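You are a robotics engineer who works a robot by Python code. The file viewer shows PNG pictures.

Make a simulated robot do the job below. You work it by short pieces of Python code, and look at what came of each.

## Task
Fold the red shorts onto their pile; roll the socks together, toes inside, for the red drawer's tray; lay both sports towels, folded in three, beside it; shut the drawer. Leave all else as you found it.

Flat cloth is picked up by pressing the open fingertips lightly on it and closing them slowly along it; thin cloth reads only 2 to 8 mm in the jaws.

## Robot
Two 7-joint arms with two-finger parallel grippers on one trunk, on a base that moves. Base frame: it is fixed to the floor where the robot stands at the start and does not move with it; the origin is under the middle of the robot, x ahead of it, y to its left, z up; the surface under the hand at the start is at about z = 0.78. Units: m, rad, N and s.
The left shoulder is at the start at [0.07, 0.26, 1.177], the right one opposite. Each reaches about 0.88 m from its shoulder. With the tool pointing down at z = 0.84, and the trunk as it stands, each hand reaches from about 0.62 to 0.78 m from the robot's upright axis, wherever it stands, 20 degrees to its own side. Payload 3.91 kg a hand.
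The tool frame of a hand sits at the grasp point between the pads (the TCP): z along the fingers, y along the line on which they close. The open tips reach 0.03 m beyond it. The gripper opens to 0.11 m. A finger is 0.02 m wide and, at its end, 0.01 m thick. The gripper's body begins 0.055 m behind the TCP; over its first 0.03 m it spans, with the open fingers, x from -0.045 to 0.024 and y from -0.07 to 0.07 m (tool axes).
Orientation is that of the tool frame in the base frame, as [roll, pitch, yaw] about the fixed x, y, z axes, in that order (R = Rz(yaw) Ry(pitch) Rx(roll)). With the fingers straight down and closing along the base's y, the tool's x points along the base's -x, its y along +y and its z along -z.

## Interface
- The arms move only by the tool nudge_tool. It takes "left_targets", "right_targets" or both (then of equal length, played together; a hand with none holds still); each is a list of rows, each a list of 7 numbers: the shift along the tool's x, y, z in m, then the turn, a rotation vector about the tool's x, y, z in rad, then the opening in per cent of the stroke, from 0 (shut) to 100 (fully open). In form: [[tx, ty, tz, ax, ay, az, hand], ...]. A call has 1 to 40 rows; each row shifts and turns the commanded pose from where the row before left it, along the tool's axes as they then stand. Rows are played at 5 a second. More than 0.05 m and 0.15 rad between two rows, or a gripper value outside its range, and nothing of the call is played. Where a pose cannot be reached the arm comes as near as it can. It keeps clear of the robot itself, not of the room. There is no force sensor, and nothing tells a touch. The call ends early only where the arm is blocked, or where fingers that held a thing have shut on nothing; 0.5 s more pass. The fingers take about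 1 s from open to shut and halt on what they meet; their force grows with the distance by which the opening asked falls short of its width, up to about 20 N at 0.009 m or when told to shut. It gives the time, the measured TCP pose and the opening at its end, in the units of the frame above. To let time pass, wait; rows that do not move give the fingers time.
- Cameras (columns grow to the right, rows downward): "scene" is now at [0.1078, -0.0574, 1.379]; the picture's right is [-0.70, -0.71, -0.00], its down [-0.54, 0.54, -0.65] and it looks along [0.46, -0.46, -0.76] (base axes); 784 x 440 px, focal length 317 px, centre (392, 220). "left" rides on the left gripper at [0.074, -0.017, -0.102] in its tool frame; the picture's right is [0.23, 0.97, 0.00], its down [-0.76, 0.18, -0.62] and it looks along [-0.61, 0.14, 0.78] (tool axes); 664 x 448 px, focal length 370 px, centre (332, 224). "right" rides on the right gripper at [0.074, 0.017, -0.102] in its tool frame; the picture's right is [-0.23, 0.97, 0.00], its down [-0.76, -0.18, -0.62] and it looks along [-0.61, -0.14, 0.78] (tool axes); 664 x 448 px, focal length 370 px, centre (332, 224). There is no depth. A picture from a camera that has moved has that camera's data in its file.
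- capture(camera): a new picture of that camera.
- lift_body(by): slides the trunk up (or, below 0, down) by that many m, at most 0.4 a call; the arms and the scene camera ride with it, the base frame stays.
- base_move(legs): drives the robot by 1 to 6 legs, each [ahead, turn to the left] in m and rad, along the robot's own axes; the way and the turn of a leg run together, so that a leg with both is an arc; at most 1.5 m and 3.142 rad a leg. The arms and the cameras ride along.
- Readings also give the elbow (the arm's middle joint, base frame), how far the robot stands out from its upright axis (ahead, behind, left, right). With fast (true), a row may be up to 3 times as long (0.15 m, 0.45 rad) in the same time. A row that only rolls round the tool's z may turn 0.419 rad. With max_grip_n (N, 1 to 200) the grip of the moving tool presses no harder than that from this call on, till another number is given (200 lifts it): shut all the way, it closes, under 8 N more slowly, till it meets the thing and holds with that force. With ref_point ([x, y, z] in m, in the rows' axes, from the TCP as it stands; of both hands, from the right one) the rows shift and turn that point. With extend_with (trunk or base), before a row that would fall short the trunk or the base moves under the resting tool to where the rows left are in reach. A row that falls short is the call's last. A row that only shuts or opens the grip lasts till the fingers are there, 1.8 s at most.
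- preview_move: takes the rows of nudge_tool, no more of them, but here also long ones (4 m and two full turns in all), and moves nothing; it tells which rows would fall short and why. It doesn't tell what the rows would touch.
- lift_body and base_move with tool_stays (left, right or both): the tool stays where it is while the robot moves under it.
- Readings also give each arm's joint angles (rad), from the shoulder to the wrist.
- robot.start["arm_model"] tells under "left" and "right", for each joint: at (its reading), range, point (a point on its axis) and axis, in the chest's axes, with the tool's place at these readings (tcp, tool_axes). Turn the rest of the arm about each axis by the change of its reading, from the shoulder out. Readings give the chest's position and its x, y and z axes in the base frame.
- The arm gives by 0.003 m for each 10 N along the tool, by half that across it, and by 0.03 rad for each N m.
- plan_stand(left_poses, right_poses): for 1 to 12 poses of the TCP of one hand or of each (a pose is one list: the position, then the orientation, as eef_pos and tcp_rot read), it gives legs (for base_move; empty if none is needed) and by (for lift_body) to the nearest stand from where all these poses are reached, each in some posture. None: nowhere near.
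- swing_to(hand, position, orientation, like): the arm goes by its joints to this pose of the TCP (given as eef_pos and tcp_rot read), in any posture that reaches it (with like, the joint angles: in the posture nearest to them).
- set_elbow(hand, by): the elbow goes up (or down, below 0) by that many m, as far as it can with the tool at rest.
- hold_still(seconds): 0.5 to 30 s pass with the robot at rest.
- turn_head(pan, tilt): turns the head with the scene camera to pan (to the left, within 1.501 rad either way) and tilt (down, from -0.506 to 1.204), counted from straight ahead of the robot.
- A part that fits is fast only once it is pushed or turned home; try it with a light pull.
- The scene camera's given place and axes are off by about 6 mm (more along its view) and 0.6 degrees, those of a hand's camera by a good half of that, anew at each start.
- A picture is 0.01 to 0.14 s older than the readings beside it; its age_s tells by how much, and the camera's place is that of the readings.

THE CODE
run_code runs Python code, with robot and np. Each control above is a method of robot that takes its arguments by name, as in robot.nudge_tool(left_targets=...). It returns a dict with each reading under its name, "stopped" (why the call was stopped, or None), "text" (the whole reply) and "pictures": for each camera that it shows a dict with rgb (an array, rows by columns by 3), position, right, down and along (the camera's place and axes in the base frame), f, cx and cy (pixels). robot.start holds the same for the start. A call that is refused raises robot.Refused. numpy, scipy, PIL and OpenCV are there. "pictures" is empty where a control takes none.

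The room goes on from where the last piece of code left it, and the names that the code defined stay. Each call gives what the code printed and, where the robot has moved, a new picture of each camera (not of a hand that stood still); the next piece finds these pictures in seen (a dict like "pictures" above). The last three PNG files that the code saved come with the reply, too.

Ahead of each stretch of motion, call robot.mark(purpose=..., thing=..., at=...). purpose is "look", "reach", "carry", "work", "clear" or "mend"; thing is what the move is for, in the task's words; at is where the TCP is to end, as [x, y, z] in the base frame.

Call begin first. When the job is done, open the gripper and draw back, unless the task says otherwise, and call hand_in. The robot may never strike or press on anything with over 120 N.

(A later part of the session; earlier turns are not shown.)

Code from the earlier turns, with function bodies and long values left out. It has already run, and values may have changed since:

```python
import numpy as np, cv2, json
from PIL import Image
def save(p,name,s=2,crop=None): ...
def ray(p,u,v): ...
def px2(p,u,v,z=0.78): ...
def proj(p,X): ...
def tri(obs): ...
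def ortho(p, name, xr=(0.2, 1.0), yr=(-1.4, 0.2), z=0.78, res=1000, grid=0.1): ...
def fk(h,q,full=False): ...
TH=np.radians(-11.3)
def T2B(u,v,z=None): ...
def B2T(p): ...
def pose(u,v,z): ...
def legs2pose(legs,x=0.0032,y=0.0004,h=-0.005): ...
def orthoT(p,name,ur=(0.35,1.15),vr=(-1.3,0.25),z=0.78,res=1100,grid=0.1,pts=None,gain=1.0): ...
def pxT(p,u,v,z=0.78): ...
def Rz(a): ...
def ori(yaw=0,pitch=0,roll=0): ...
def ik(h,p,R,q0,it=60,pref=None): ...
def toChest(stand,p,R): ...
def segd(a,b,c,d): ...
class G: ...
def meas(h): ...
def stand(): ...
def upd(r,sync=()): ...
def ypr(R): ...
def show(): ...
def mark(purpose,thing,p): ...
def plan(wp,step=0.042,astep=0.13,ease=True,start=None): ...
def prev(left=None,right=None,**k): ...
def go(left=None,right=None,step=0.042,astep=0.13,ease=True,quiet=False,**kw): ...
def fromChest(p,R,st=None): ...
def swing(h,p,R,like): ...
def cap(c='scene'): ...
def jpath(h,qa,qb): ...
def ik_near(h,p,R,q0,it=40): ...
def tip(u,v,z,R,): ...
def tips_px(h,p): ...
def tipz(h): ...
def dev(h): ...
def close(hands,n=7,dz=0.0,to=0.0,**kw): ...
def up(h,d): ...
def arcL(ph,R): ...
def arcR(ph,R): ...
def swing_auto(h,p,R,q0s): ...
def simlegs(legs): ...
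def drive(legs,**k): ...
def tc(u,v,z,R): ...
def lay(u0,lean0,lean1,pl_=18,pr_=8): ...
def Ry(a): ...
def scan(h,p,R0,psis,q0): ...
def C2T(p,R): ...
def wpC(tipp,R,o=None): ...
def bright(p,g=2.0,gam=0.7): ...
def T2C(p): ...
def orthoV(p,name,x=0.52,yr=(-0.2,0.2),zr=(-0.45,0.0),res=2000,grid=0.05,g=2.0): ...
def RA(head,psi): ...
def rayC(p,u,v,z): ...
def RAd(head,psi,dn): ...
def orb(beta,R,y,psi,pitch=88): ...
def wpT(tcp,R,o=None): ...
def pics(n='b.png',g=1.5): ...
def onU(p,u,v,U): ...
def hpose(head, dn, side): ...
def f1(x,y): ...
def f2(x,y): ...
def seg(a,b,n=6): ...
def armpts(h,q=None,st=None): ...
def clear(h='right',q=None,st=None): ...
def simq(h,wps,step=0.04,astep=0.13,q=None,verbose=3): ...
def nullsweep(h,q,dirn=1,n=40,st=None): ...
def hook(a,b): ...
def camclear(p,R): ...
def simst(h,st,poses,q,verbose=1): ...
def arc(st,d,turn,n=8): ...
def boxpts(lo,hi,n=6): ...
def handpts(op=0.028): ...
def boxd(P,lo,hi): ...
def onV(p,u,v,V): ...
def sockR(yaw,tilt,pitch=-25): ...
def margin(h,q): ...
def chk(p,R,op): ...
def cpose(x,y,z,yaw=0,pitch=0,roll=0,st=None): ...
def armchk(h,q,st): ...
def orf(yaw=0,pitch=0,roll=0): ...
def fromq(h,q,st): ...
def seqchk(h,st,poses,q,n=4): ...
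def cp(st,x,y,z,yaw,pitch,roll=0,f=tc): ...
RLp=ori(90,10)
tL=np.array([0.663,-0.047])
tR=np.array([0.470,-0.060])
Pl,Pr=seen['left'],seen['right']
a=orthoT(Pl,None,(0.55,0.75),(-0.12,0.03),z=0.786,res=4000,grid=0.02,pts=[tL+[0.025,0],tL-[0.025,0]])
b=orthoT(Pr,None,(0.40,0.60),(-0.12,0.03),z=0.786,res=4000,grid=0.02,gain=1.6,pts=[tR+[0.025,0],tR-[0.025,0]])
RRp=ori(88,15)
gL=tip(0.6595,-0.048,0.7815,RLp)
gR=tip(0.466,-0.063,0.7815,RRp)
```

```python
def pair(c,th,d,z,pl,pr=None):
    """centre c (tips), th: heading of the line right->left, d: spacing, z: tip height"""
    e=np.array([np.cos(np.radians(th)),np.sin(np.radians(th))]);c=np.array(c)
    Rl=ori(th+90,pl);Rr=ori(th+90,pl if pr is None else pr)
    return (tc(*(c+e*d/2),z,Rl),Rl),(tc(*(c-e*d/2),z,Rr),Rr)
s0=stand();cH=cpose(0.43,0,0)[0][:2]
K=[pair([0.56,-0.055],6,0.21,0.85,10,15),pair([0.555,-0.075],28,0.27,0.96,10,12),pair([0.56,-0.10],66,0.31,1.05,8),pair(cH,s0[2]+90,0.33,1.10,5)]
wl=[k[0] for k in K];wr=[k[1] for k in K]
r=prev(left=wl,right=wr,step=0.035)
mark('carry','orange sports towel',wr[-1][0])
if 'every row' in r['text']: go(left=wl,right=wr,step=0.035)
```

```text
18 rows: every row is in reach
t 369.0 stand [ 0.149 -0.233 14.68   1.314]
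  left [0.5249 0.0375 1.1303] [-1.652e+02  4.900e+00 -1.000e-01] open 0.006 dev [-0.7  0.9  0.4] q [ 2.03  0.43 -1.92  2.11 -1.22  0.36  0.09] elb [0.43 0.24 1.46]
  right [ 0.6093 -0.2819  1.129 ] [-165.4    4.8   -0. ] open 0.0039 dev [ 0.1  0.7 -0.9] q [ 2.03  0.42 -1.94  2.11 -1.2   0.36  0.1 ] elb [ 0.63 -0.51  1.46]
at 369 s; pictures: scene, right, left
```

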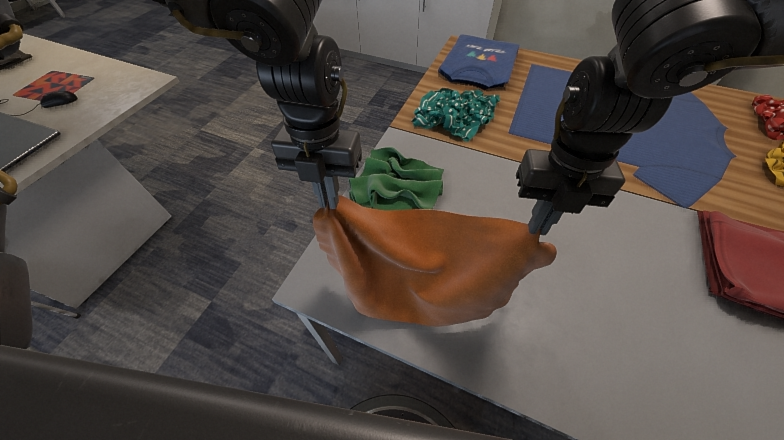

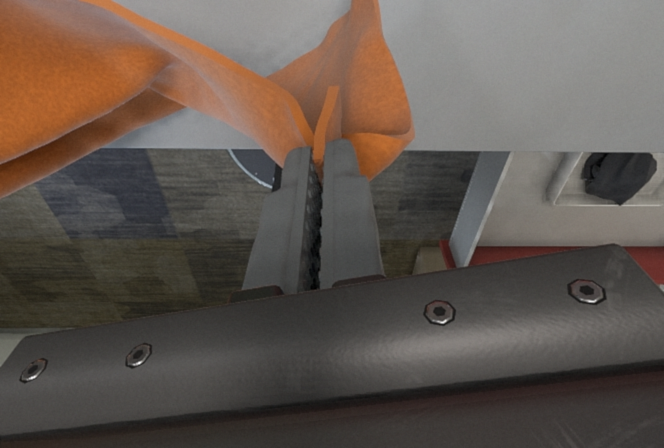

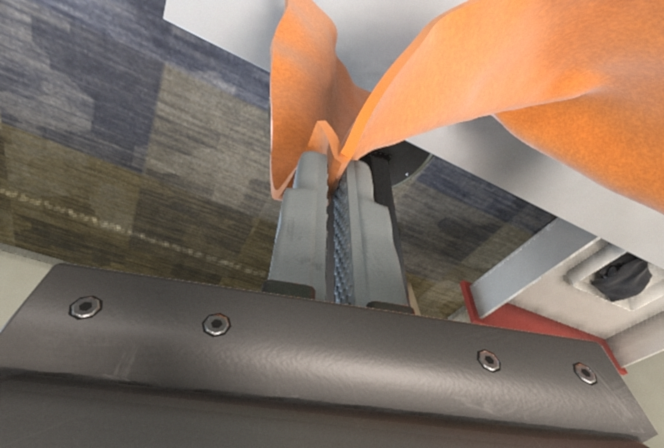

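```python
Ps,Pl,Pr=seen['scene'],seen['left'],seen['right']
save(bright(Ps,1.7),'a.png',5,(295,170,575,345));save(bright(Pr,1.4),'b.png',4,(200,0,460,230));save(Pl,'c.png',4,(230,0,490,230))
```

```text
at 369 s; pictures: a.png, b.png, c.png
```

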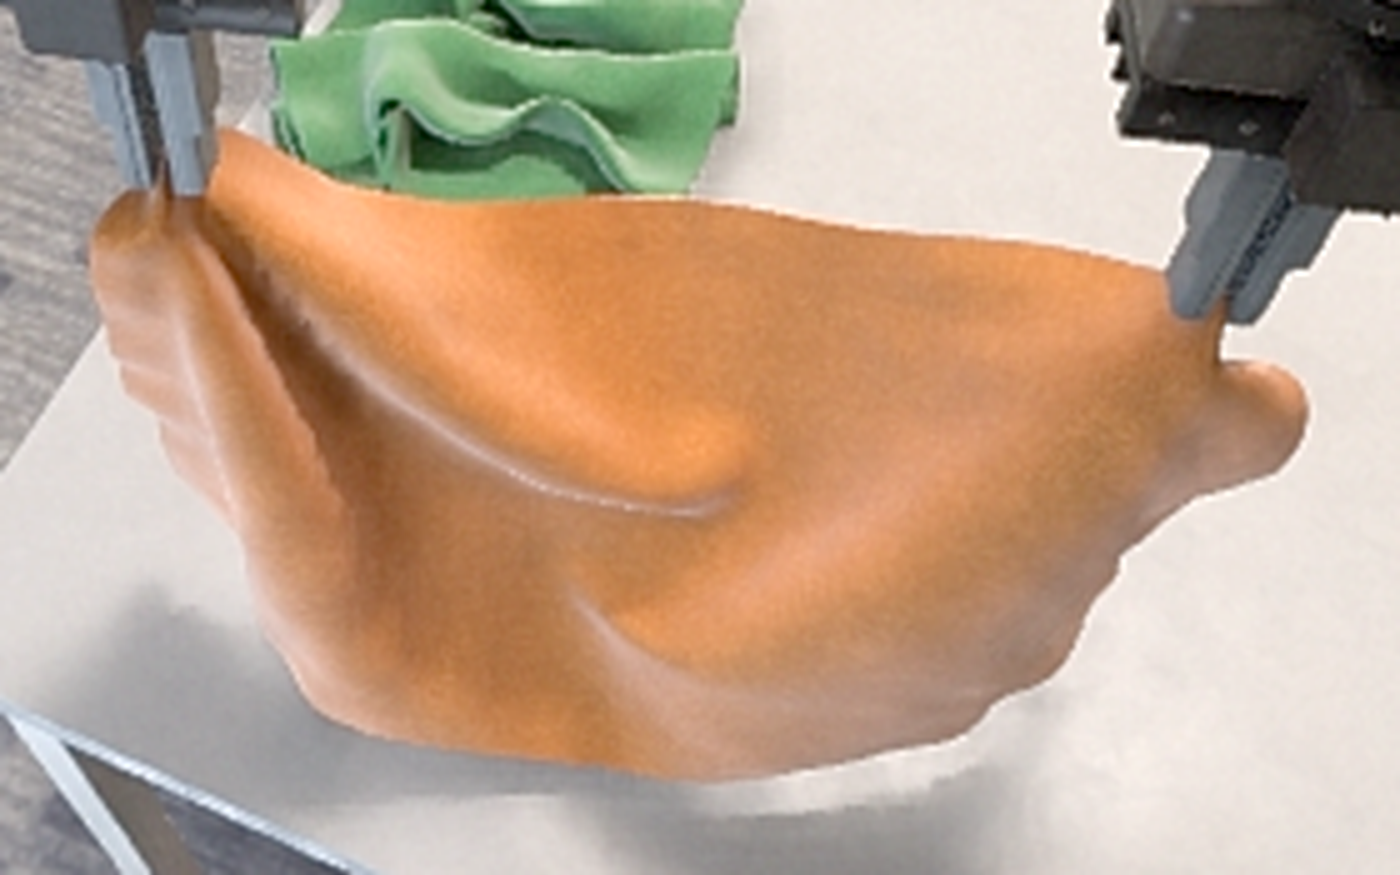

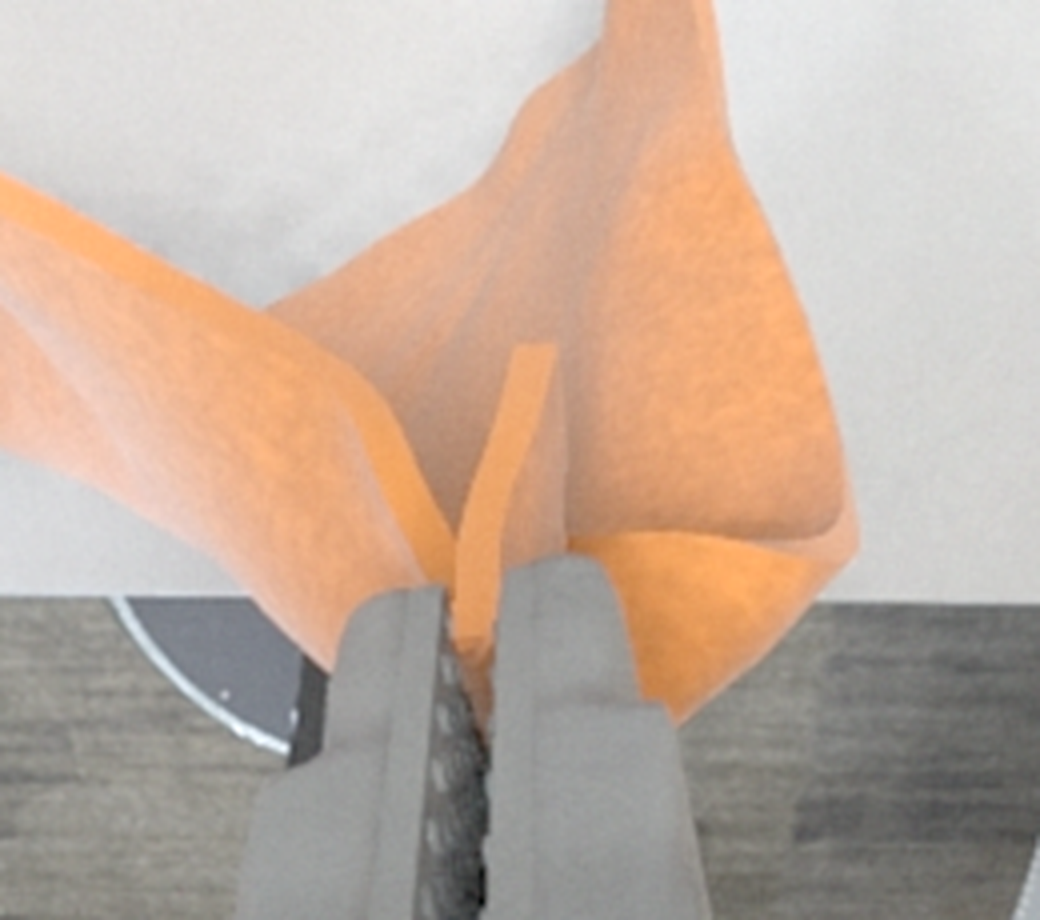

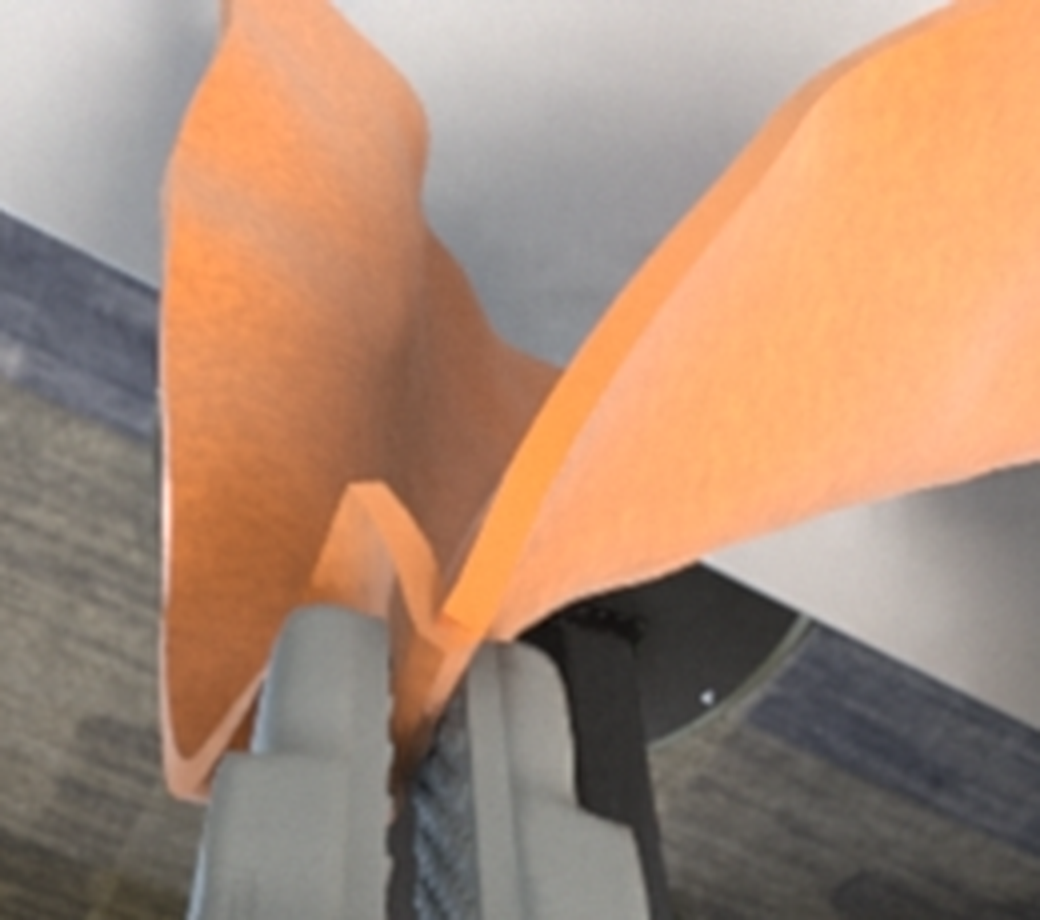

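```python
def toC(P,st=None):
    st=st or stand();return Rz(-np.radians(st[2]))@(np.array(P)-[st[0],st[1],0])
def rayT(p,u,v):
    o=B2T(p['position']);X=pxT(p,u,v,o[2]-0.3);d=X-o;return o,d/np.linalg.norm(d)
def onX(p,u,v,x):
    o,d=rayT(p,u,v);oc=toC(o);dc=toC(o+d)-oc;return oc+dc*(x-oc[0])/dc[0]
f=lambda x,y:(295+x/5,170+y/5)
for x in (0.40,0.43,0.46): print(x,'bottom',onX(Ps,*f(700,782),x).round(3),onX(Ps,*f(350,728),x).round(3),onX(Ps,*f(960,738),x).round(3))
def curve3d(pa,A,pb,B):
    A=np.array(A,float);out=[]
    for u,v in B:
        o,d=rayT(pb,u,v);ts=np.linspace(0.05,0.6,400);P=o+ts[:,None]*d
        uv,_=proj(pa,np.array([T2B(*p) for p in P]))
        Ad=np.vstack([np.linspace(A[i],A[i+1],20) for i in range(len(A)-1)])
        D=np.linalg.norm(uv[:,None]-Ad[None],axis=-1).min(1);i=D.argmin();out.append((toC(P[i]).round(3),round(D[i],1)))
    return out
top=[f(*p) for p in [(222,130),(270,150),(330,180),(450,202),(600,198),(720,203),(850,230),(1000,240),(1100,255),(1170,275)]]
print(curve3d(Ps,top,Pl,[(345,150),(385,75),(432,22),(465,2)]))
print(curve3d(Ps,top,Pr,[(310,135),(290,95),(240,65),(200,43),(160,22),(125,2)]))
print(toC(meas('left')[0]),toC(meas('right')[0]))
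```

```text
0.4 bottom [ 0.4   -0.064  0.663] [0.4   0.125 0.663] [ 0.4   -0.171  0.782]
0.43 bottom [ 0.43  -0.072  0.57 ] [0.43  0.138 0.571] [ 0.43  -0.191  0.702]
0.46 bottom [ 0.46  -0.08   0.477] [0.46  0.15  0.478] [ 0.46  -0.21   0.622]
[(array([0.441, 0.163, 1.105]), np.float64(10.6)), (array([0.464, 0.153, 1.084]), np.float64(0.1)), (array([0.479, 0.135, 1.052]), np.float64(0.1)), (array([0.486, 0.118, 1.032]), np.float64(0.5))]
[(array([ 0.444, -0.158,  1.095]), np.float64(0.4)), (array([ 0.456, -0.152,  1.081]), np.float64(0.3)), (array([ 0.468, -0.134,  1.07 ]), np.float64(0.3)), (array([ 0.477, -0.118,  1.058]), np.float64(0.3)), (array([ 0.486, -0.1  ,  1.045]), np.float64(0.6)), (array([ 0.495, -0.083,  1.032]), np.float64(0.4))]
[0.43214067 0.16600734 1.1303    ] [ 0.43286451 -0.16431009  1.129     ]
at 369 s; pictures: none, as the robot has not moved
```

```python
s0=stand();k=pair(cpose(0.42,0,0)[0][:2],s0[2]+90,0.39,1.11,5)
go(left=[k[0]],right=[k[1]],step=0.012,quiet=True)
drive([[0,-31]])
Ps=cap('scene');save(bright(Ps,1.7),'a.png',4,(260,150,610,380))
```

```text
-> 0.149 -0.233 -16.3
t 374.6 stand [  0.154  -0.233 -16.145   1.314]
  left [ 0.611  -0.1625  1.14  ] [ 1.639e+02  4.900e+00 -1.000e-01] open 0.006 dev [0. 0. 0.] q [ 2.06  0.51 -1.92  2.17 -1.24  0.38  0.06] elb [0.63 0.06 1.47]
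  right [ 0.5019 -0.5376  1.1396] [163.5   4.9  -0. ] open 0.0039 dev [0. 0. 0.] q [ 2.07  0.51 -1.94  2.17 -1.22  0.37  0.08] elb [ 0.4  -0.74  1.47]
at 375 s; pictures: scene, right, left, a.png
```

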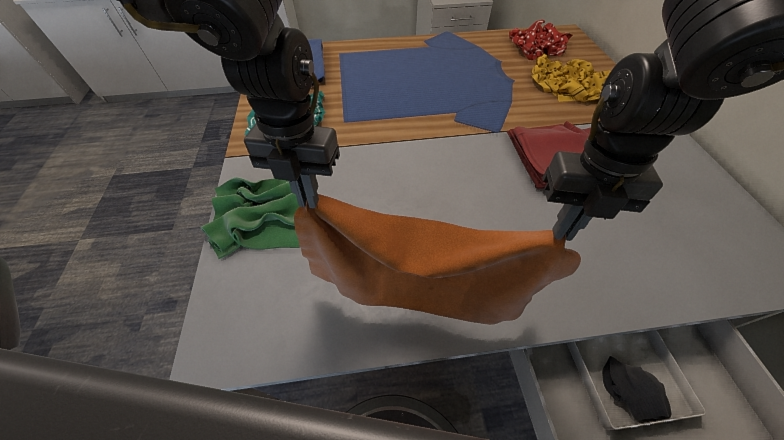

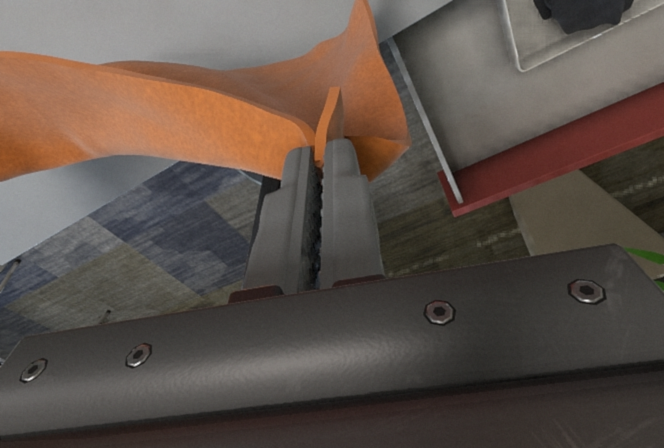

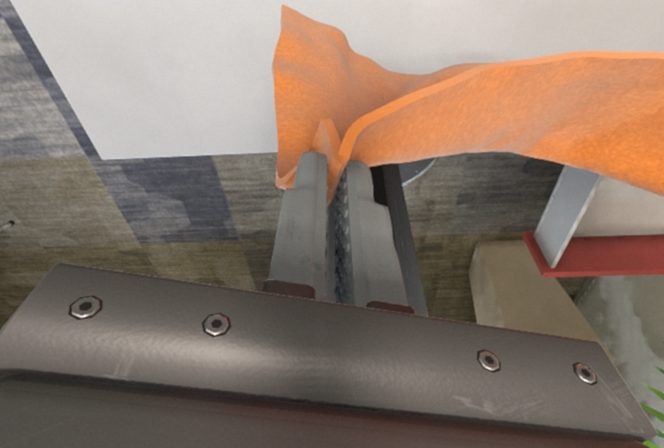

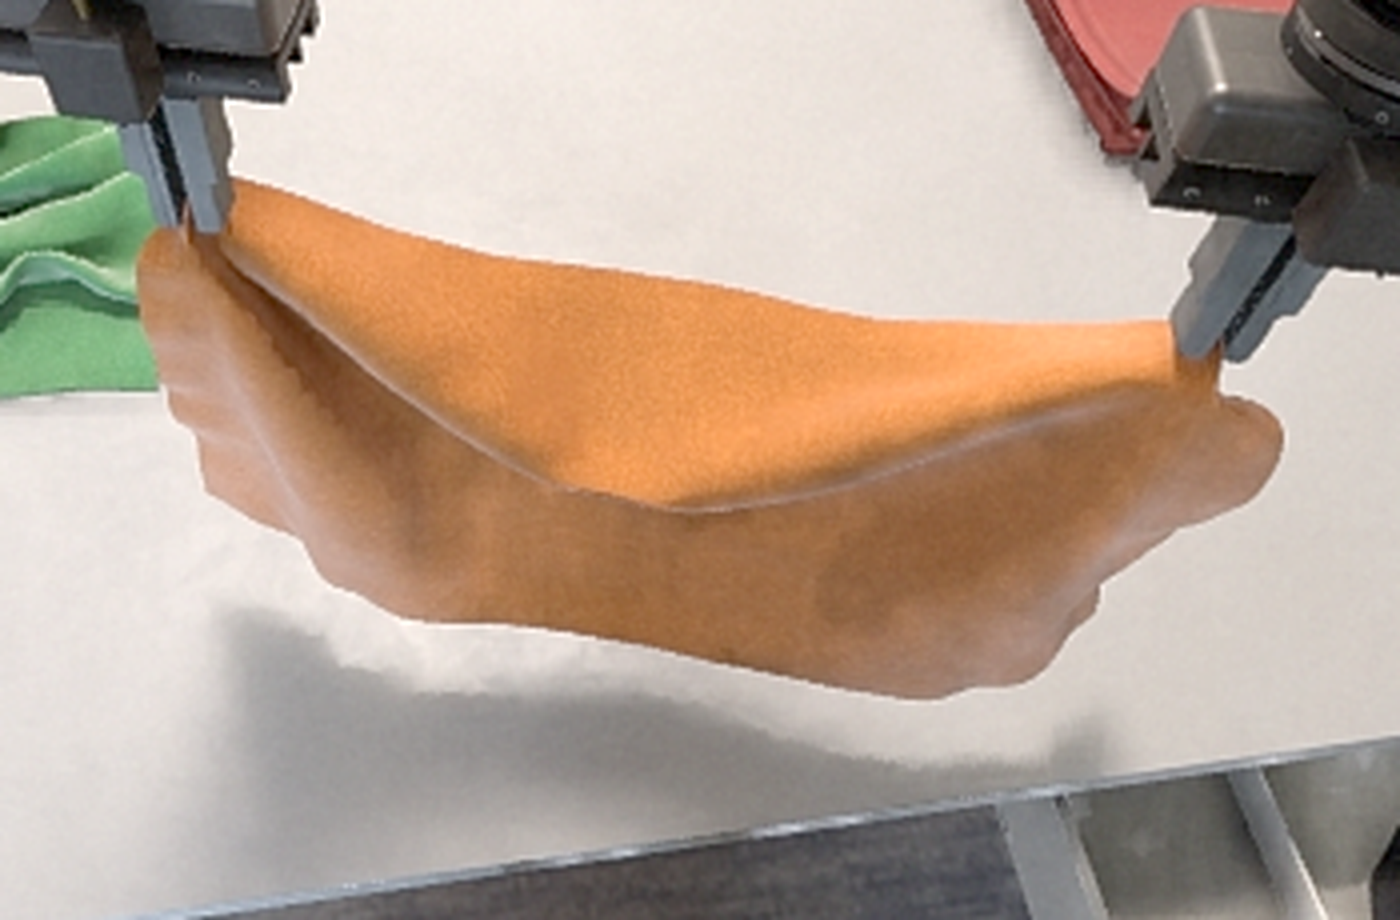

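```python
Pl,Pr=seen['left'],seen['right']
f=lambda x,y:(260+x/4,150+y/4)
X,res=tri([(Ps,*f(207,490)),(Pl,282,5)]);print('bottom left',toC(B2T(X)).round(3),res)
top=[f(*p) for p in [(232,178),(300,192),(400,232),(500,256),(600,268),(720,285),(800,305),(870,320),(1000,322),(1170,322)]]
a=curve3d(Ps,top,Pl,[(345,140),(380,105),(430,80),(480,64),(540,57),(600,53),(660,54)]);b=curve3d(Ps,top,Pr,[(305,128),(270,105),(220,87),(160,74),(100,65),(50,56),(3,52)])
for x in a+b: print(x)
print(toC(meas('left')[0]),toC(meas('right')[0]))
```

```text
bottom left [0.409 0.239 0.863] [array([-1.9,  0.2]), array([ 4.6, -0.8])]
(array([0.432, 0.192, 1.113]), np.float64(8.5))
(array([0.444, 0.181, 1.103]), np.float64(0.3))
(array([0.452, 0.163, 1.089]), np.float64(0.4))
(array([0.458, 0.139, 1.071]), np.float64(0.1))
(array([0.462, 0.105, 1.052]), np.float64(0.3))
(array([0.468, 0.068, 1.037]), np.float64(0.4))
(array([0.474, 0.033, 1.031]), np.float64(0.3))
(array([ 0.43 , -0.188,  1.099]), np.float64(0.8))
(array([ 0.437, -0.174,  1.086]), np.float64(0.6))
(array([ 0.444, -0.151,  1.07 ]), np.float64(0.7))
(array([ 0.451, -0.118,  1.052]), np.float64(0.6))
(array([ 0.458, -0.084,  1.039]), np.float64(0.2))
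(array([ 0.467, -0.057,  1.031]), np.float64(0.3))
(array([ 0.474, -0.032,  1.027]), np.float64(0.2))
[0.41963057 0.19483141 1.14      ] [ 0.41909768 -0.19577444  1.1396    ]
at 375 s; pictures: none, as the robot has not moved
```

```python
sF=stand()
def kc(x,z,p,d=0.425,y=0.0,st=None,dth=0):
    st=st or sF
    return pair(cpose(x,y,0,st=st)[0][:2],st[2]+90+dth,d,z,p)
K=[kc(0.345,1.105,8,0.42),kc(0.365,1.05,8),kc(0.45,0.975,6),kc(0.56,0.88,0),kc(0.645,0.81,-6,0.43)]
wl=[k[0] for k in K];wr=[k[1] for k in K]
r=prev(left=wl,right=wr,step=0.03)
mark('work','orange sports towel',wr[-1][0])
if 'every row' in r['text']:
    go(left=wl,right=wr,step=0.03)
    Ps=cap('scene');save(bright(Ps,1.4),'a.png',4,(260,130,610,380))
```

```text
18 rows: every row is in reach
t 381.0 stand [  0.154  -0.233 -16.145   1.313]
  left [ 0.8302 -0.2055  0.8403] [ 1.64e+02 -5.80e+00 -1.00e-01] open 0.006 dev [ 0.1 -0.6  0.5] q [ 1.4   0.18 -2.21  0.9  -0.86  0.17 -0.7 ] elb [ 0.66 -0.06  1.23]
  right [ 0.7101 -0.6194  0.839 ] [164.   -5.9  -0. ] open 0.0039 dev [-0.4 -1.4 -0.8] q [ 1.4   0.18 -2.22  0.92 -0.85  0.17 -0.68] elb [ 0.49 -0.65  1.23]
at 381 s; pictures: scene, right, left, a.png
```

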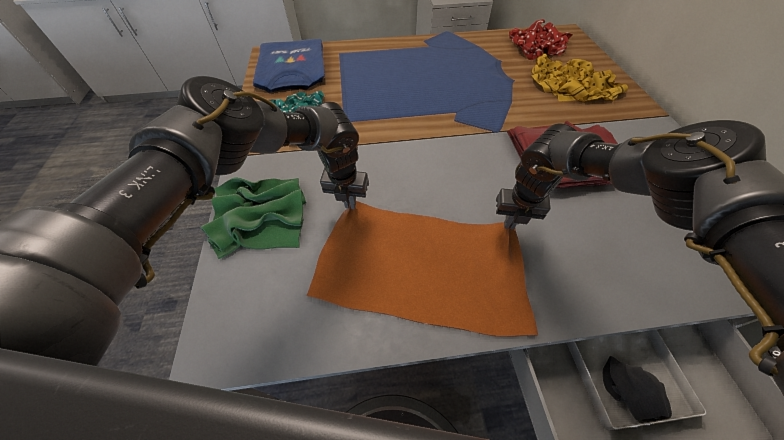

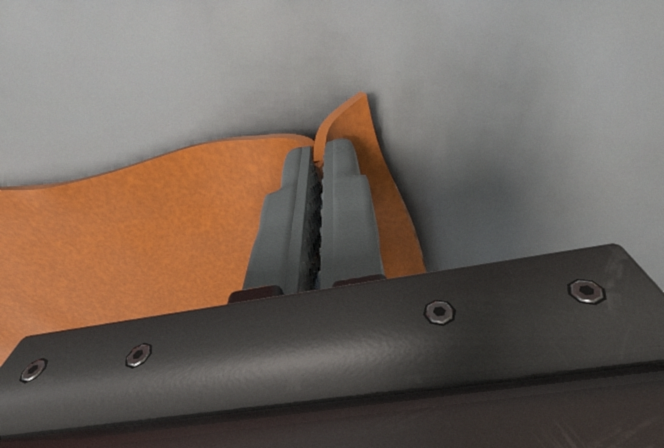

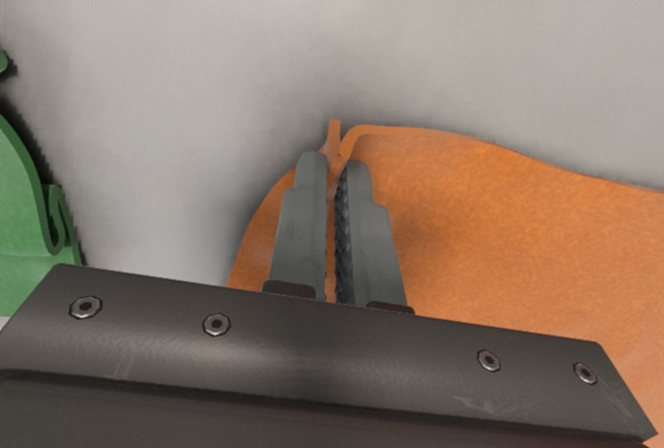

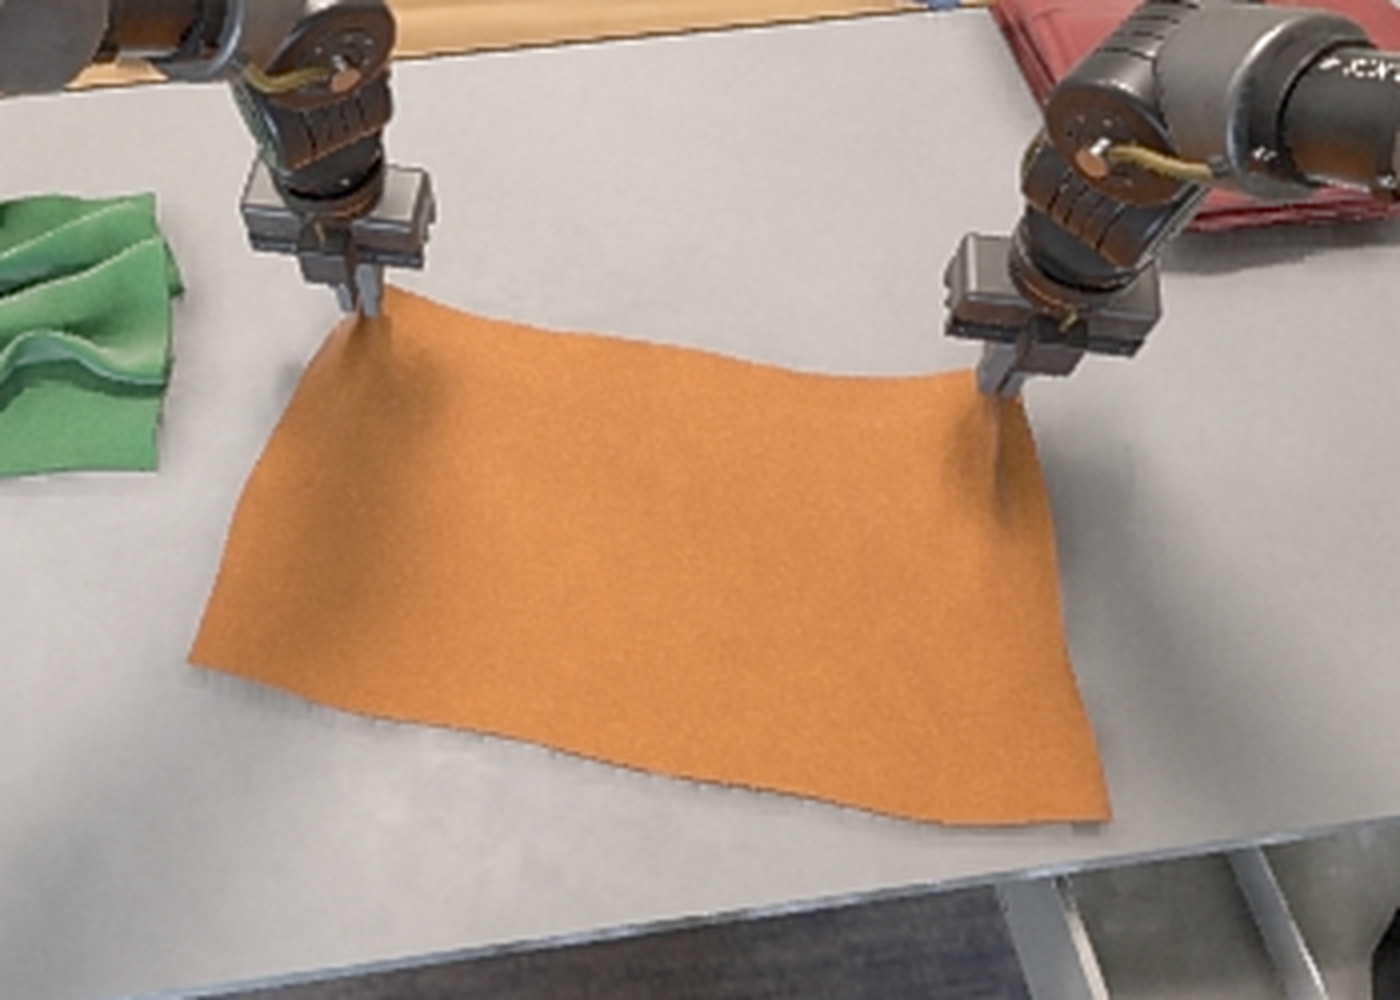

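```python
def orthoC(p,name,xr,yr,z=0.784,res=1800,grid=0.05,gain=1.3,st=None,pts=None):
    st=st or sF;H=int((xr[1]-xr[0])*res);Wd=int((yr[1]-yr[0])*res)
    X,Y=np.meshgrid(xr[1]-(np.arange(H)+.5)/res,yr[1]-(np.arange(Wd)+.5)/res,indexing='ij');a=np.radians(st[2])
    U=st[0]+X*np.cos(a)-Y*np.sin(a);V=st[1]+X*np.sin(a)+Y*np.cos(a);c,s=np.cos(TH),np.sin(TH)
    uv,al=proj(p,np.stack([c*U-s*V,s*U+c*V,np.full_like(U,z)],-1));uv[al<=0]=-100
    im=cv2.remap(p['rgb'],(uv[...,0]-.5).astype(np.float32),(uv[...,1]-.5).astype(np.float32),cv2.INTER_CUBIC)
    im=np.ascontiguousarray(np.clip(im.astype(float)*gain,0,255).astype(np.uint8));ov=im.copy()
    for x in np.arange(np.ceil(xr[0]/grid-1e-6)*grid,xr[1]+1e-6,grid):
        r=int((xr[1]-x)*res);cv2.line(ov,(0,r),(Wd,r),(0,255,255),1)
        for I in (im,ov): cv2.putText(I,f'{x:.2f}',(2,r-2),0,.45,(0,0,255),1)
    for y in np.arange(np.ceil(yr[0]/grid-1e-6)*grid,yr[1]+1e-6,grid):
        cc=int((yr[1]-y)*res);cv2.line(ov,(cc,0),(cc,H),(0,255,255),1)
        for I in (im,ov): cv2.putText(I,f'{y:.2f}',(cc+2,12),0,.45,(0,0,255),1)
    im=cv2.addWeighted(im,.7,ov,.3,0)
    for q in (pts or []): cv2.circle(im,(int((yr[1]-q[1])*res),int((xr[1]-q[0])*res)),4,(0,0,255),1)
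    if name: Image.fromarray(im).save(name)
    return im
def pxC(p,u,v,z=0.784,st=None): return toC(pxT(p,u,v,z),st or sF)
_=orthoC(Ps,'a.png',(0.3,0.75),(-0.33,0.33),res=2000)
f=lambda x,y:(260+x/4,130+y/4)
print(pxC(Ps,*f(189,661)),pxC(Ps,*f(1112,820)),pxC(Ps,*f(650,770)),pxC(Ps,*f(680,349)))
Pl,Pr=seen['left'],seen['right'];print(pxC(Pl,660,188),pxC(Pr,5,190))
```

```text
[0.38511184 0.25439797 0.784     ] [ 0.3726257  -0.28298438  0.784     ] [ 0.36160343 -0.02556474  0.784     ] [ 0.6611071  -0.01818052  0.784     ]
[0.65904347 0.04448478 0.784     ] [ 0.65644215 -0.0457326   0.784     ]
at 381 s; pictures: a.png
```

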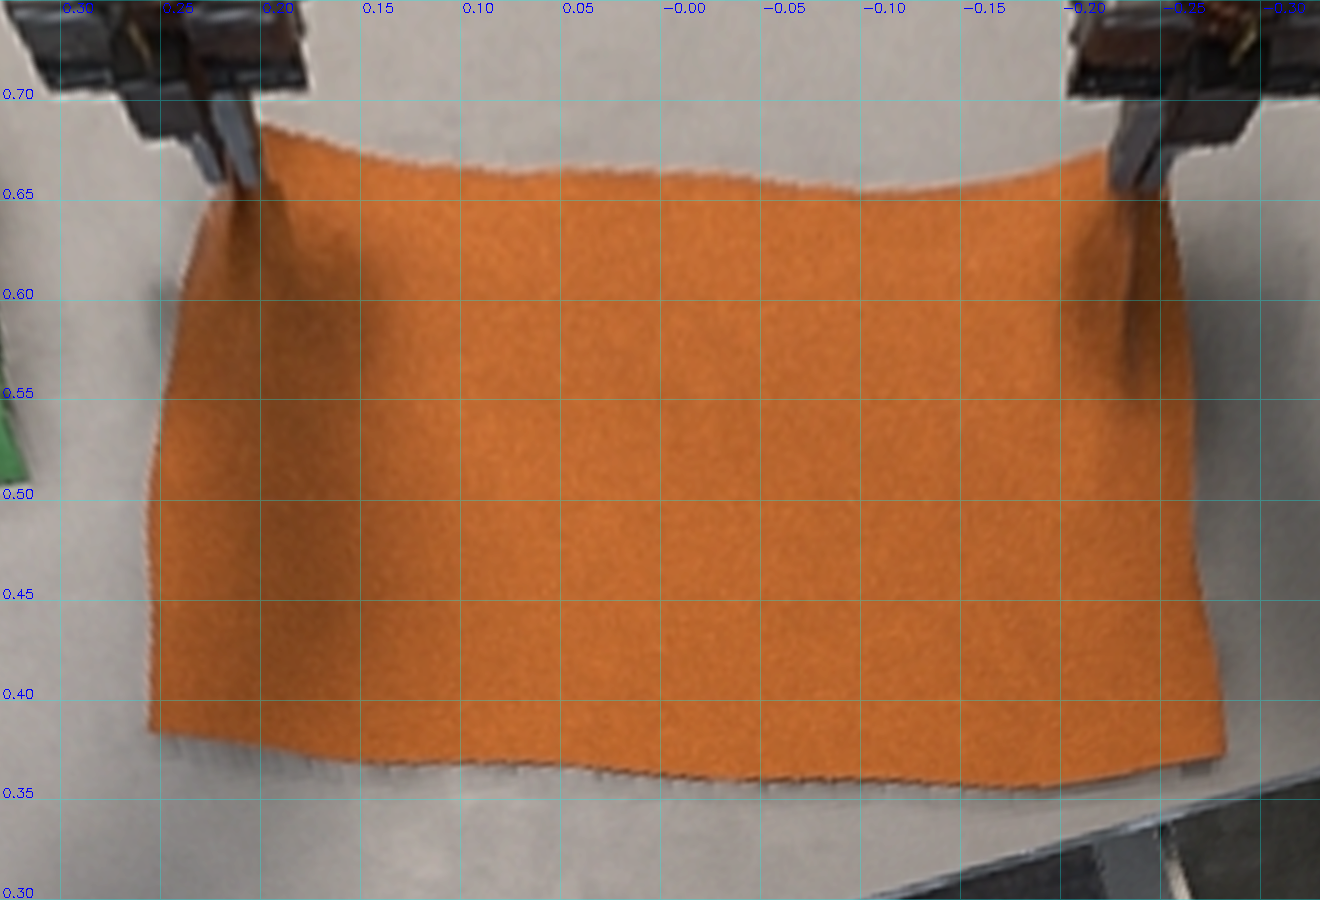

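```python
def FT(x,y,st=None): return cpose(x,y,0,st=st or sF)[0][:2]
sG=arc(sF,0.08,26)[-1];print(np.round(sG,3))
yawE=sF[2]+270
qL=np.array(G.st['left_joint angles']);qR=np.array(G.st['right_joint angles'])
Rg=ori(yawE,15);Rg2=ori(yawE,8)
gl=tip(*FT(0.413,0.25),0.782,Rg);gr=tip(*FT(0.64,0.245),0.782,Rg2)
qa=seqchk('left',sG,[('pre',gl+[0,0,0.08],Rg),('pick',gl,Rg)],qL);qb=seqchk('right',sG,[('pre',gr+[0,0,0.08],Rg2),('pick',gr,Rg2)],qR)
sH=(sG[0],sG[1],sG[2],1.43)
def kk(x,z,p,y=-0.08,d=0.215,st=None,dth=0): return kc(x,z,p,d,y,st or sH,dth)
K=[('mid',kk(0.46,1.1,0,dth=35)),('hang',kk(0.42,1.31,-10)),('touch',kk(0.34,1.27,-5)),('half',kk(0.5,1.12,-10)),('top',kk(0.68,0.95,-22)),('f1',kk(0.53,0.81,-40))]
seqchk('left',sH,[(n,*k[0]) for n,k in K],qa);seqchk('right',sH,[(n,*k[1]) for n,k in K],qb)
print([FT(x,y,sG).round(2) for x in (0.34,0.70) for y in (0.07,-0.23)])
```

```text
[ 0.233 -0.237  9.855  1.314]
  l pre 0.0 m 0.3 [ 1.26  0.32 -1.73  1.83 -1.16 -0.22  0.99] [0.59 0.18 1.2 ]
  l pick 0.0 m 0.33 [ 1.12  0.29 -1.8   1.63 -1.03 -0.27  0.79] [0.57 0.17 1.15]
  r pre 0.0 m 0.05 [ 1.5  -0.3  -2.52  0.73 -0.97  0.6  -1.47] [ 0.67 -0.29  1.26]
  r pick 0.116 m 0.05 [ 1.27 -0.35 -2.52  0.37 -0.76  0.84 -1.39] [ 0.64 -0.28  1.19]
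  l mid 0.0 m 0.05 [ 1.59  0.01 -1.73  1.92 -1.42 -0.03  0.95] [0.63 0.07 1.43]
  l hang 0.0 m 0.05 [ 2.12  0.09 -1.58  2.05 -1.42  0.34  0.41] [0.58 0.09 1.63]
  l touch 0.0 m 0.06 [ 2.05  0.04 -1.52  2.28 -1.36  0.34  0.71] [0.59 0.07 1.61]
  l half 0.0 m 0.09 [ 1.73  0.05 -1.86  1.77 -1.29 -0.07  0.13] [0.63 0.09 1.48]
  l top 0.0 m 0.25 [ 1.36 -0.15 -2.15  0.78 -0.85 -0.12 -0.51] [0.62 0.01 1.34]
  l f1 0.0 m 0.2 [ 1.06 -0.11 -2.36  1.18 -0.55 -0.91 -0.28] [0.58 0.02 1.23]
  r mid 0.0 m 0.05 [ 1.59  0.4  -1.74  1.7  -1.41  0.   -0.88] [ 0.72 -0.54  1.43]
  r hang 0.0 m 0.05 [ 2.16  0.54 -1.65  2.34 -1.42  0.35  0.24] [ 0.65 -0.6   1.62]
  r touch 0.055 m 0.05 [ 2.16  0.52 -1.65  2.46 -1.28  0.36  0.55] [ 0.66 -0.59  1.62]
  r half 0.011 m 0.05 [ 1.74  0.48 -1.89  2.02 -1.28 -0.15 -0.05] [ 0.71 -0.57  1.48]
  r top 0.0 m 0.27 [ 1.37  0.28 -2.01  1.12 -0.8  -0.27 -0.7 ] [ 0.72 -0.49  1.34]
  r f1 0.0 m 0.22 [ 1.06  0.34 -2.34  1.45 -0.05 -0.96 -0.81] [ 0.67 -0.53  1.23]
[array([ 0.56, -0.11]), array([ 0.61, -0.41]), array([ 0.91, -0.05]), array([ 0.96, -0.34])]
at 381 s; pictures: none, as the robot has not moved
```

```python
sG=arc(sF,0.115,35)[-1];print(np.round(sG,3))
Rg=ori(yawE,18);Rg2=ori(yawE,5)
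gl=tip(*FT(0.413,0.25),0.782,Rg);gr=tip(*FT(0.64,0.245),0.782,Rg2)
print(toC(gl,sG),toC(gr,sG))
qa=seqchk('left',sG,[('pre',gl+[0,0,0.08],Rg),('pick',gl,Rg)],qL);qb=seqchk('right',sG,[('pre',gr+[0,0,0.08],Rg2),('pick',gr,Rg2)],qR)
sH=(sG[0],sG[1],sG[2],1.43)
K=[('mid',kk(0.46,1.1,0,y=-0.12,dth=30)),('hang',kk(0.42,1.31,-10,y=0)),('touch',kk(0.35,1.27,-5,y=0)),('half',kk(0.5,1.12,-10,y=0)),('top',kk(0.68,0.95,-22,y=0)),('f1',kk(0.53,0.81,-40,y=0))]
seqchk('left',sH,[(n,*k[0]) for n,k in K],qa);_=seqchk('right',sH,[(n,*k[1]) for n,k in K],qb)
```

```text
[ 0.267 -0.23  18.855  1.314]
[0.37358611 0.0017503  0.81362187] [ 0.55258921 -0.13836921  0.8127574 ]
  l pre 0.0 m 0.31 [ 1.24  0.18 -1.73  1.79 -1.16 -0.18  0.92] [0.57 0.19 1.19]
  l pick 0.0 m 0.33 [ 1.11  0.16 -1.81  1.59 -1.03 -0.23  0.72] [0.56 0.18 1.14]
  r pre 0.0 m 0.21 [ 1.61  0.07 -2.36  1.35 -0.89  0.23 -1.21] [ 0.78 -0.33  1.31]
  r pick 0.0 m 0.14 [ 1.44  0.01 -2.42  1.13 -0.81  0.23 -1.27] [ 0.76 -0.32  1.24]
  l mid 0.0 m 0.05 [ 1.59 -0.08 -1.72  1.79 -1.42 -0.01  0.82] [0.62 0.1  1.43]
  l hang 0.0 m 0.05 [ 2.13  0.31 -1.6   2.22 -1.42  0.34  0.37] [0.52 0.22 1.62]
  l touch 0.0 m 0.07 [ 2.07  0.27 -1.56  2.44 -1.34  0.35  0.64] [0.54 0.21 1.61]
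  l half 0.0 m 0.08 [ 1.7   0.27 -1.83  1.92 -1.33 -0.13  0.07] [0.58 0.23 1.47]
  l top 0.0 m 0.22 [ 1.37  0.09 -2.02  1.   -0.85 -0.25 -0.61] [0.6  0.16 1.34]
  l f1 0.0 m 0.24 [ 1.06  0.14 -2.33  1.36 -0.32 -0.99 -0.54] [0.54 0.17 1.23]
  r mid 0.0 m 0.36 [ 1.86  0.42 -2.21  1.83 -1.01  0.13 -0.74] [ 0.79 -0.47  1.51]
  r hang 0.0 m 0.28 [ 2.29  0.29 -1.83  2.23 -1.17  0.36  0.38] [ 0.71 -0.44  1.67]
  r touch 0.0 m 0.08 [ 2.24  0.25 -1.78  2.44 -1.1   0.32  0.63] [ 0.72 -0.42  1.66]
  r half 0.0 m 0.17 [ 1.85  0.22 -2.06  1.94 -1.09 -0.07  0.11] [ 0.78 -0.39  1.52]
  r top 0.0 m 0.31 [ 1.45  0.03 -2.26  1.04 -0.73 -0.13 -0.44] [ 0.77 -0.32  1.36]
  r f1 0.0 m 0.09 [ 1.13  0.05 -2.47  1.35 -0.39 -0.95 -0.32] [ 0.73 -0.35  1.24]
at 381 s; pictures: none, as the robot has not moved
```

```python
k=kc(0.652,0.791,-2,0.44)
mark('work','orange sports towel',k[1][0])
go(left=[k[0]],right=[k[1]],step=0.015,quiet=True)
def ride(p,R,a,b):
    """pose that, riding with the base from stand a to stand b, ends at (p,R)"""
    c=toC(p,b);Q=Rz(np.radians(a[2]-b[2]));return cpose(c[0],c[1],p[2]+a[3]-b[3],st=a)[0],Q@R
pl_=ride(gl+[0,0,0.075],Rg,sF,sG);pr_=ride(gr+[0,0,0.075],Rg2,sF,sG)
mark('clear','orange sports towel',pr_[0])
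wl=[(k[0][0]+[0,0,0.003],k[0][1],32),(k[0][0]+[-0.01,0,0.055],k[0][1],35),(*pl_,40)];wr=[(k[1][0]+[0,0,0.003],k[1][1],32),(k[1][0]+[-0.01,0,0.055],k[1][1],35),(*pr_,40)]
r=prev(left=wl,right=wr)
if 'every row' in r['text']:
    go(left=wl[:1],right=wr[:1],quiet=True,max_grip_n=200)
    print(G.st['left_opening'],G.st['right_opening'])
    go(left=wl[1:],right=wr[1:])
```

```text
16 rows: every row is in reach
0.0357 0.0348
t 386.5 stand [  0.154  -0.233 -16.145   1.314]
  left [ 0.5131 -0.3355  0.8888] [-141.2   17.9    0. ] open 0.0447 dev [ 0.  -0.3  0.2] q [ 1.21  0.19 -1.7   1.77 -1.18 -0.19  0.89] elb [ 0.64 -0.06  1.18]
  right [ 0.6461 -0.5208  0.8874] [-141.4    4.8   -0. ] open 0.0447 dev [ 0.  -1.2 -0.4] q [ 1.54  0.11 -2.2   1.29 -1.03  0.16 -1.3 ] elb [ 0.5  -0.62  1.28]
at 387 s; pictures: scene, right, left
```

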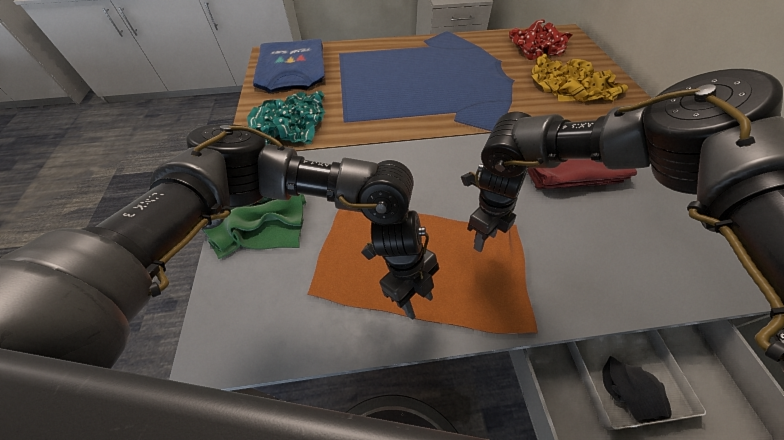

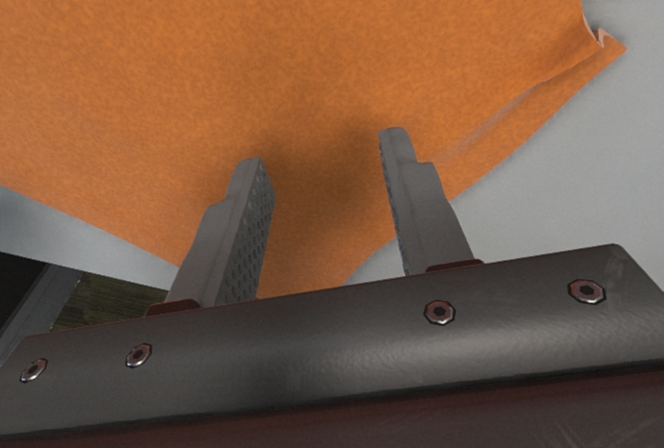

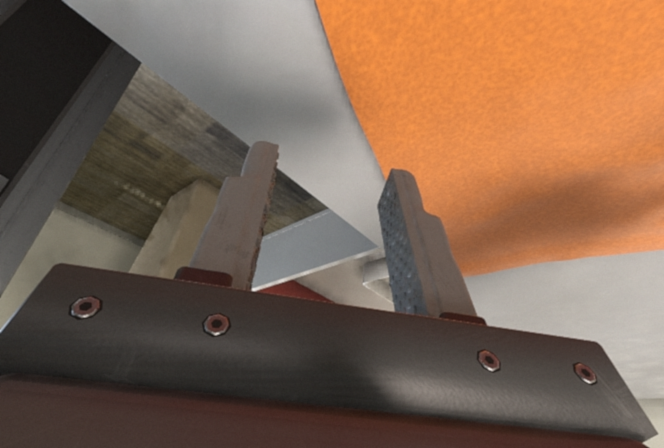

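```python
mark('reach','orange sports towel',gl)
drive([[0.115,35]])
Pl,Pr=cap('left'),cap('right')
a=orthoC(Pl,None,(0.34,0.50),(0.16,0.32),res=4000,grid=0.02,gain=1.0);b=orthoC(Pr,None,(0.55,0.71),(0.16,0.32),res=4000,grid=0.02,gain=1.4)
Image.fromarray(np.hstack([a[:635,:635],b[:635,:635]])).save('a.png')
```

```text
-> 0.267 -0.23 18.9
t 389.2 stand [ 0.26  -0.232 18.92   1.314]
  left [ 0.6169 -0.1067  0.8888] [-105.8   17.8    0. ] open 0.0447 dev [0. 0. 0.] q [ 1.21  0.19 -1.7   1.77 -1.18 -0.2   0.9 ] elb [0.56 0.19 1.18]
  right [ 0.8318 -0.1822  0.8875] [-1.064e+02  5.000e+00 -1.000e-01] open 0.0447 dev [0. 0. 0.] q [ 1.54  0.11 -2.2   1.28 -1.03  0.16 -1.31] elb [ 0.78 -0.35  1.28]
at 389 s; pictures: scene, right, left, a.png
```

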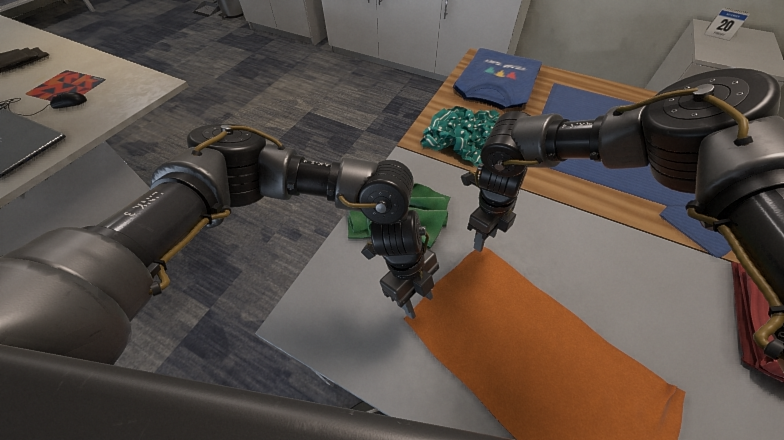

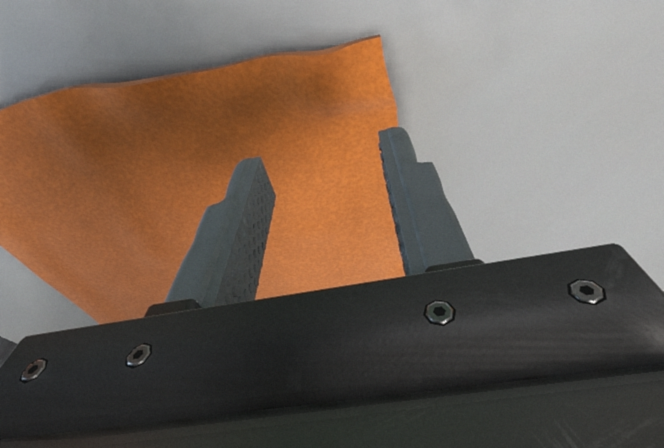

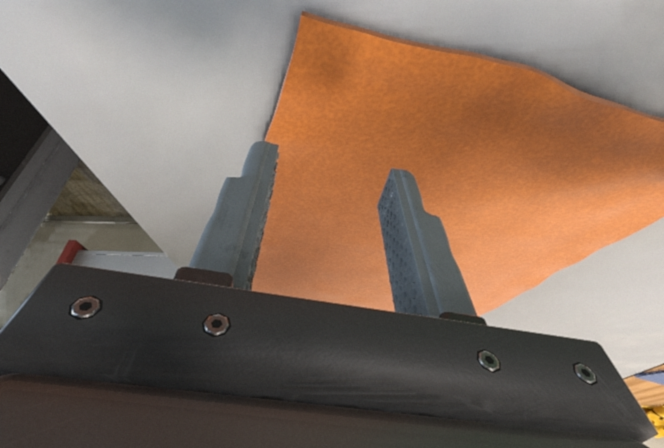

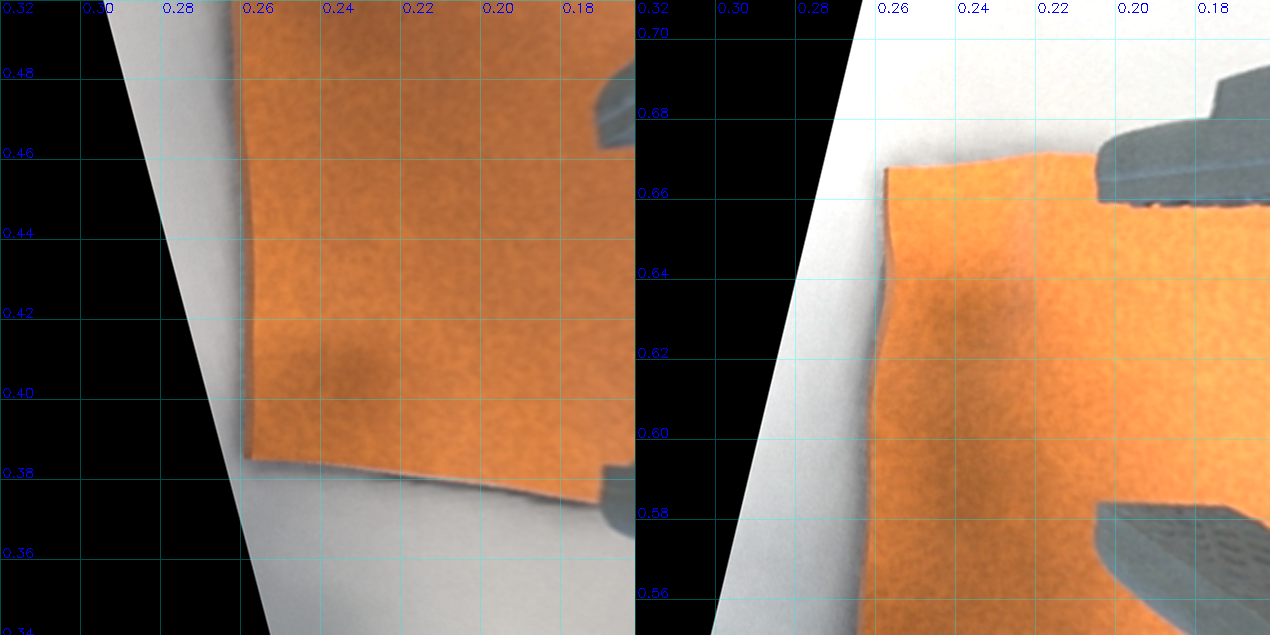

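```python
def close2(sh,n=7,to=0.0,**kw):
    rows={}
    for h,s in sh.items():
        p,R=G.cmd[h];d=R.T@np.array(s,float)/n
        rows[h+'_targets']=[[*map(float,d),0,0,0,float(G.op[h]+(to-G.op[h])*(i+1)/n)] for i in range(n)]+[[0,0,0,0,0,0,float(to)]]
    r=upd(robot.nudge_tool(**rows,**kw))
    for h,s in sh.items(): G.cmd[h]=(G.cmd[h][0]+np.array(s),G.cmd[h][1]);G.op[h]=to
    print('closed',[(h,G.st[h+'_opening'],dev(h)) for h in sh]);return r
ex=np.array([np.cos(np.radians(sF[2])),np.sin(np.radians(sF[2])),0])
gl=tip(*FT(0.420,0.250),0.7818,Rg);gr=tip(*FT(0.633,0.250),0.7818,Rg2)
mark('reach','orange sports towel',gl)
go(left=[(gl+[0,0,0.02],Rg,44),(gl,Rg,44)],right=[(gr+[0,0,0.02],Rg2,44),(gr,Rg2,44)],step=[0.03,0.012])
if min(dev('left')[2],dev('right')[2])>0.5 and max(dev('left')[2],dev('right')[2])<5:
    close2({'left':ex*0.02,'right':-ex*0.02})
```

```text
t 390.7 stand [ 0.26  -0.232 18.92   1.314]
  left [ 0.6268 -0.1097  0.815 ] [-106.4   17.9   -0. ] open 0.0486 dev [0.2 0.2 1.6] q [ 1.1   0.15 -1.76  1.53 -1.07 -0.22  0.68] elb [0.55 0.17 1.14]
  right [ 0.8293 -0.1752  0.8143] [-106.3    4.9    0. ] open 0.0477 dev [0.1 0.7 1.7] q [ 1.36  0.04 -2.2   1.05 -1.    0.13 -1.42] elb [ 0.76 -0.33  1.22]
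closed [('left', 0.0054, array([-0.1,  0.1,  1.5])), ('right', 0.0081, array([-0.1,  0.7,  1.6]))]
at 393 s; pictures: scene, right, left
```

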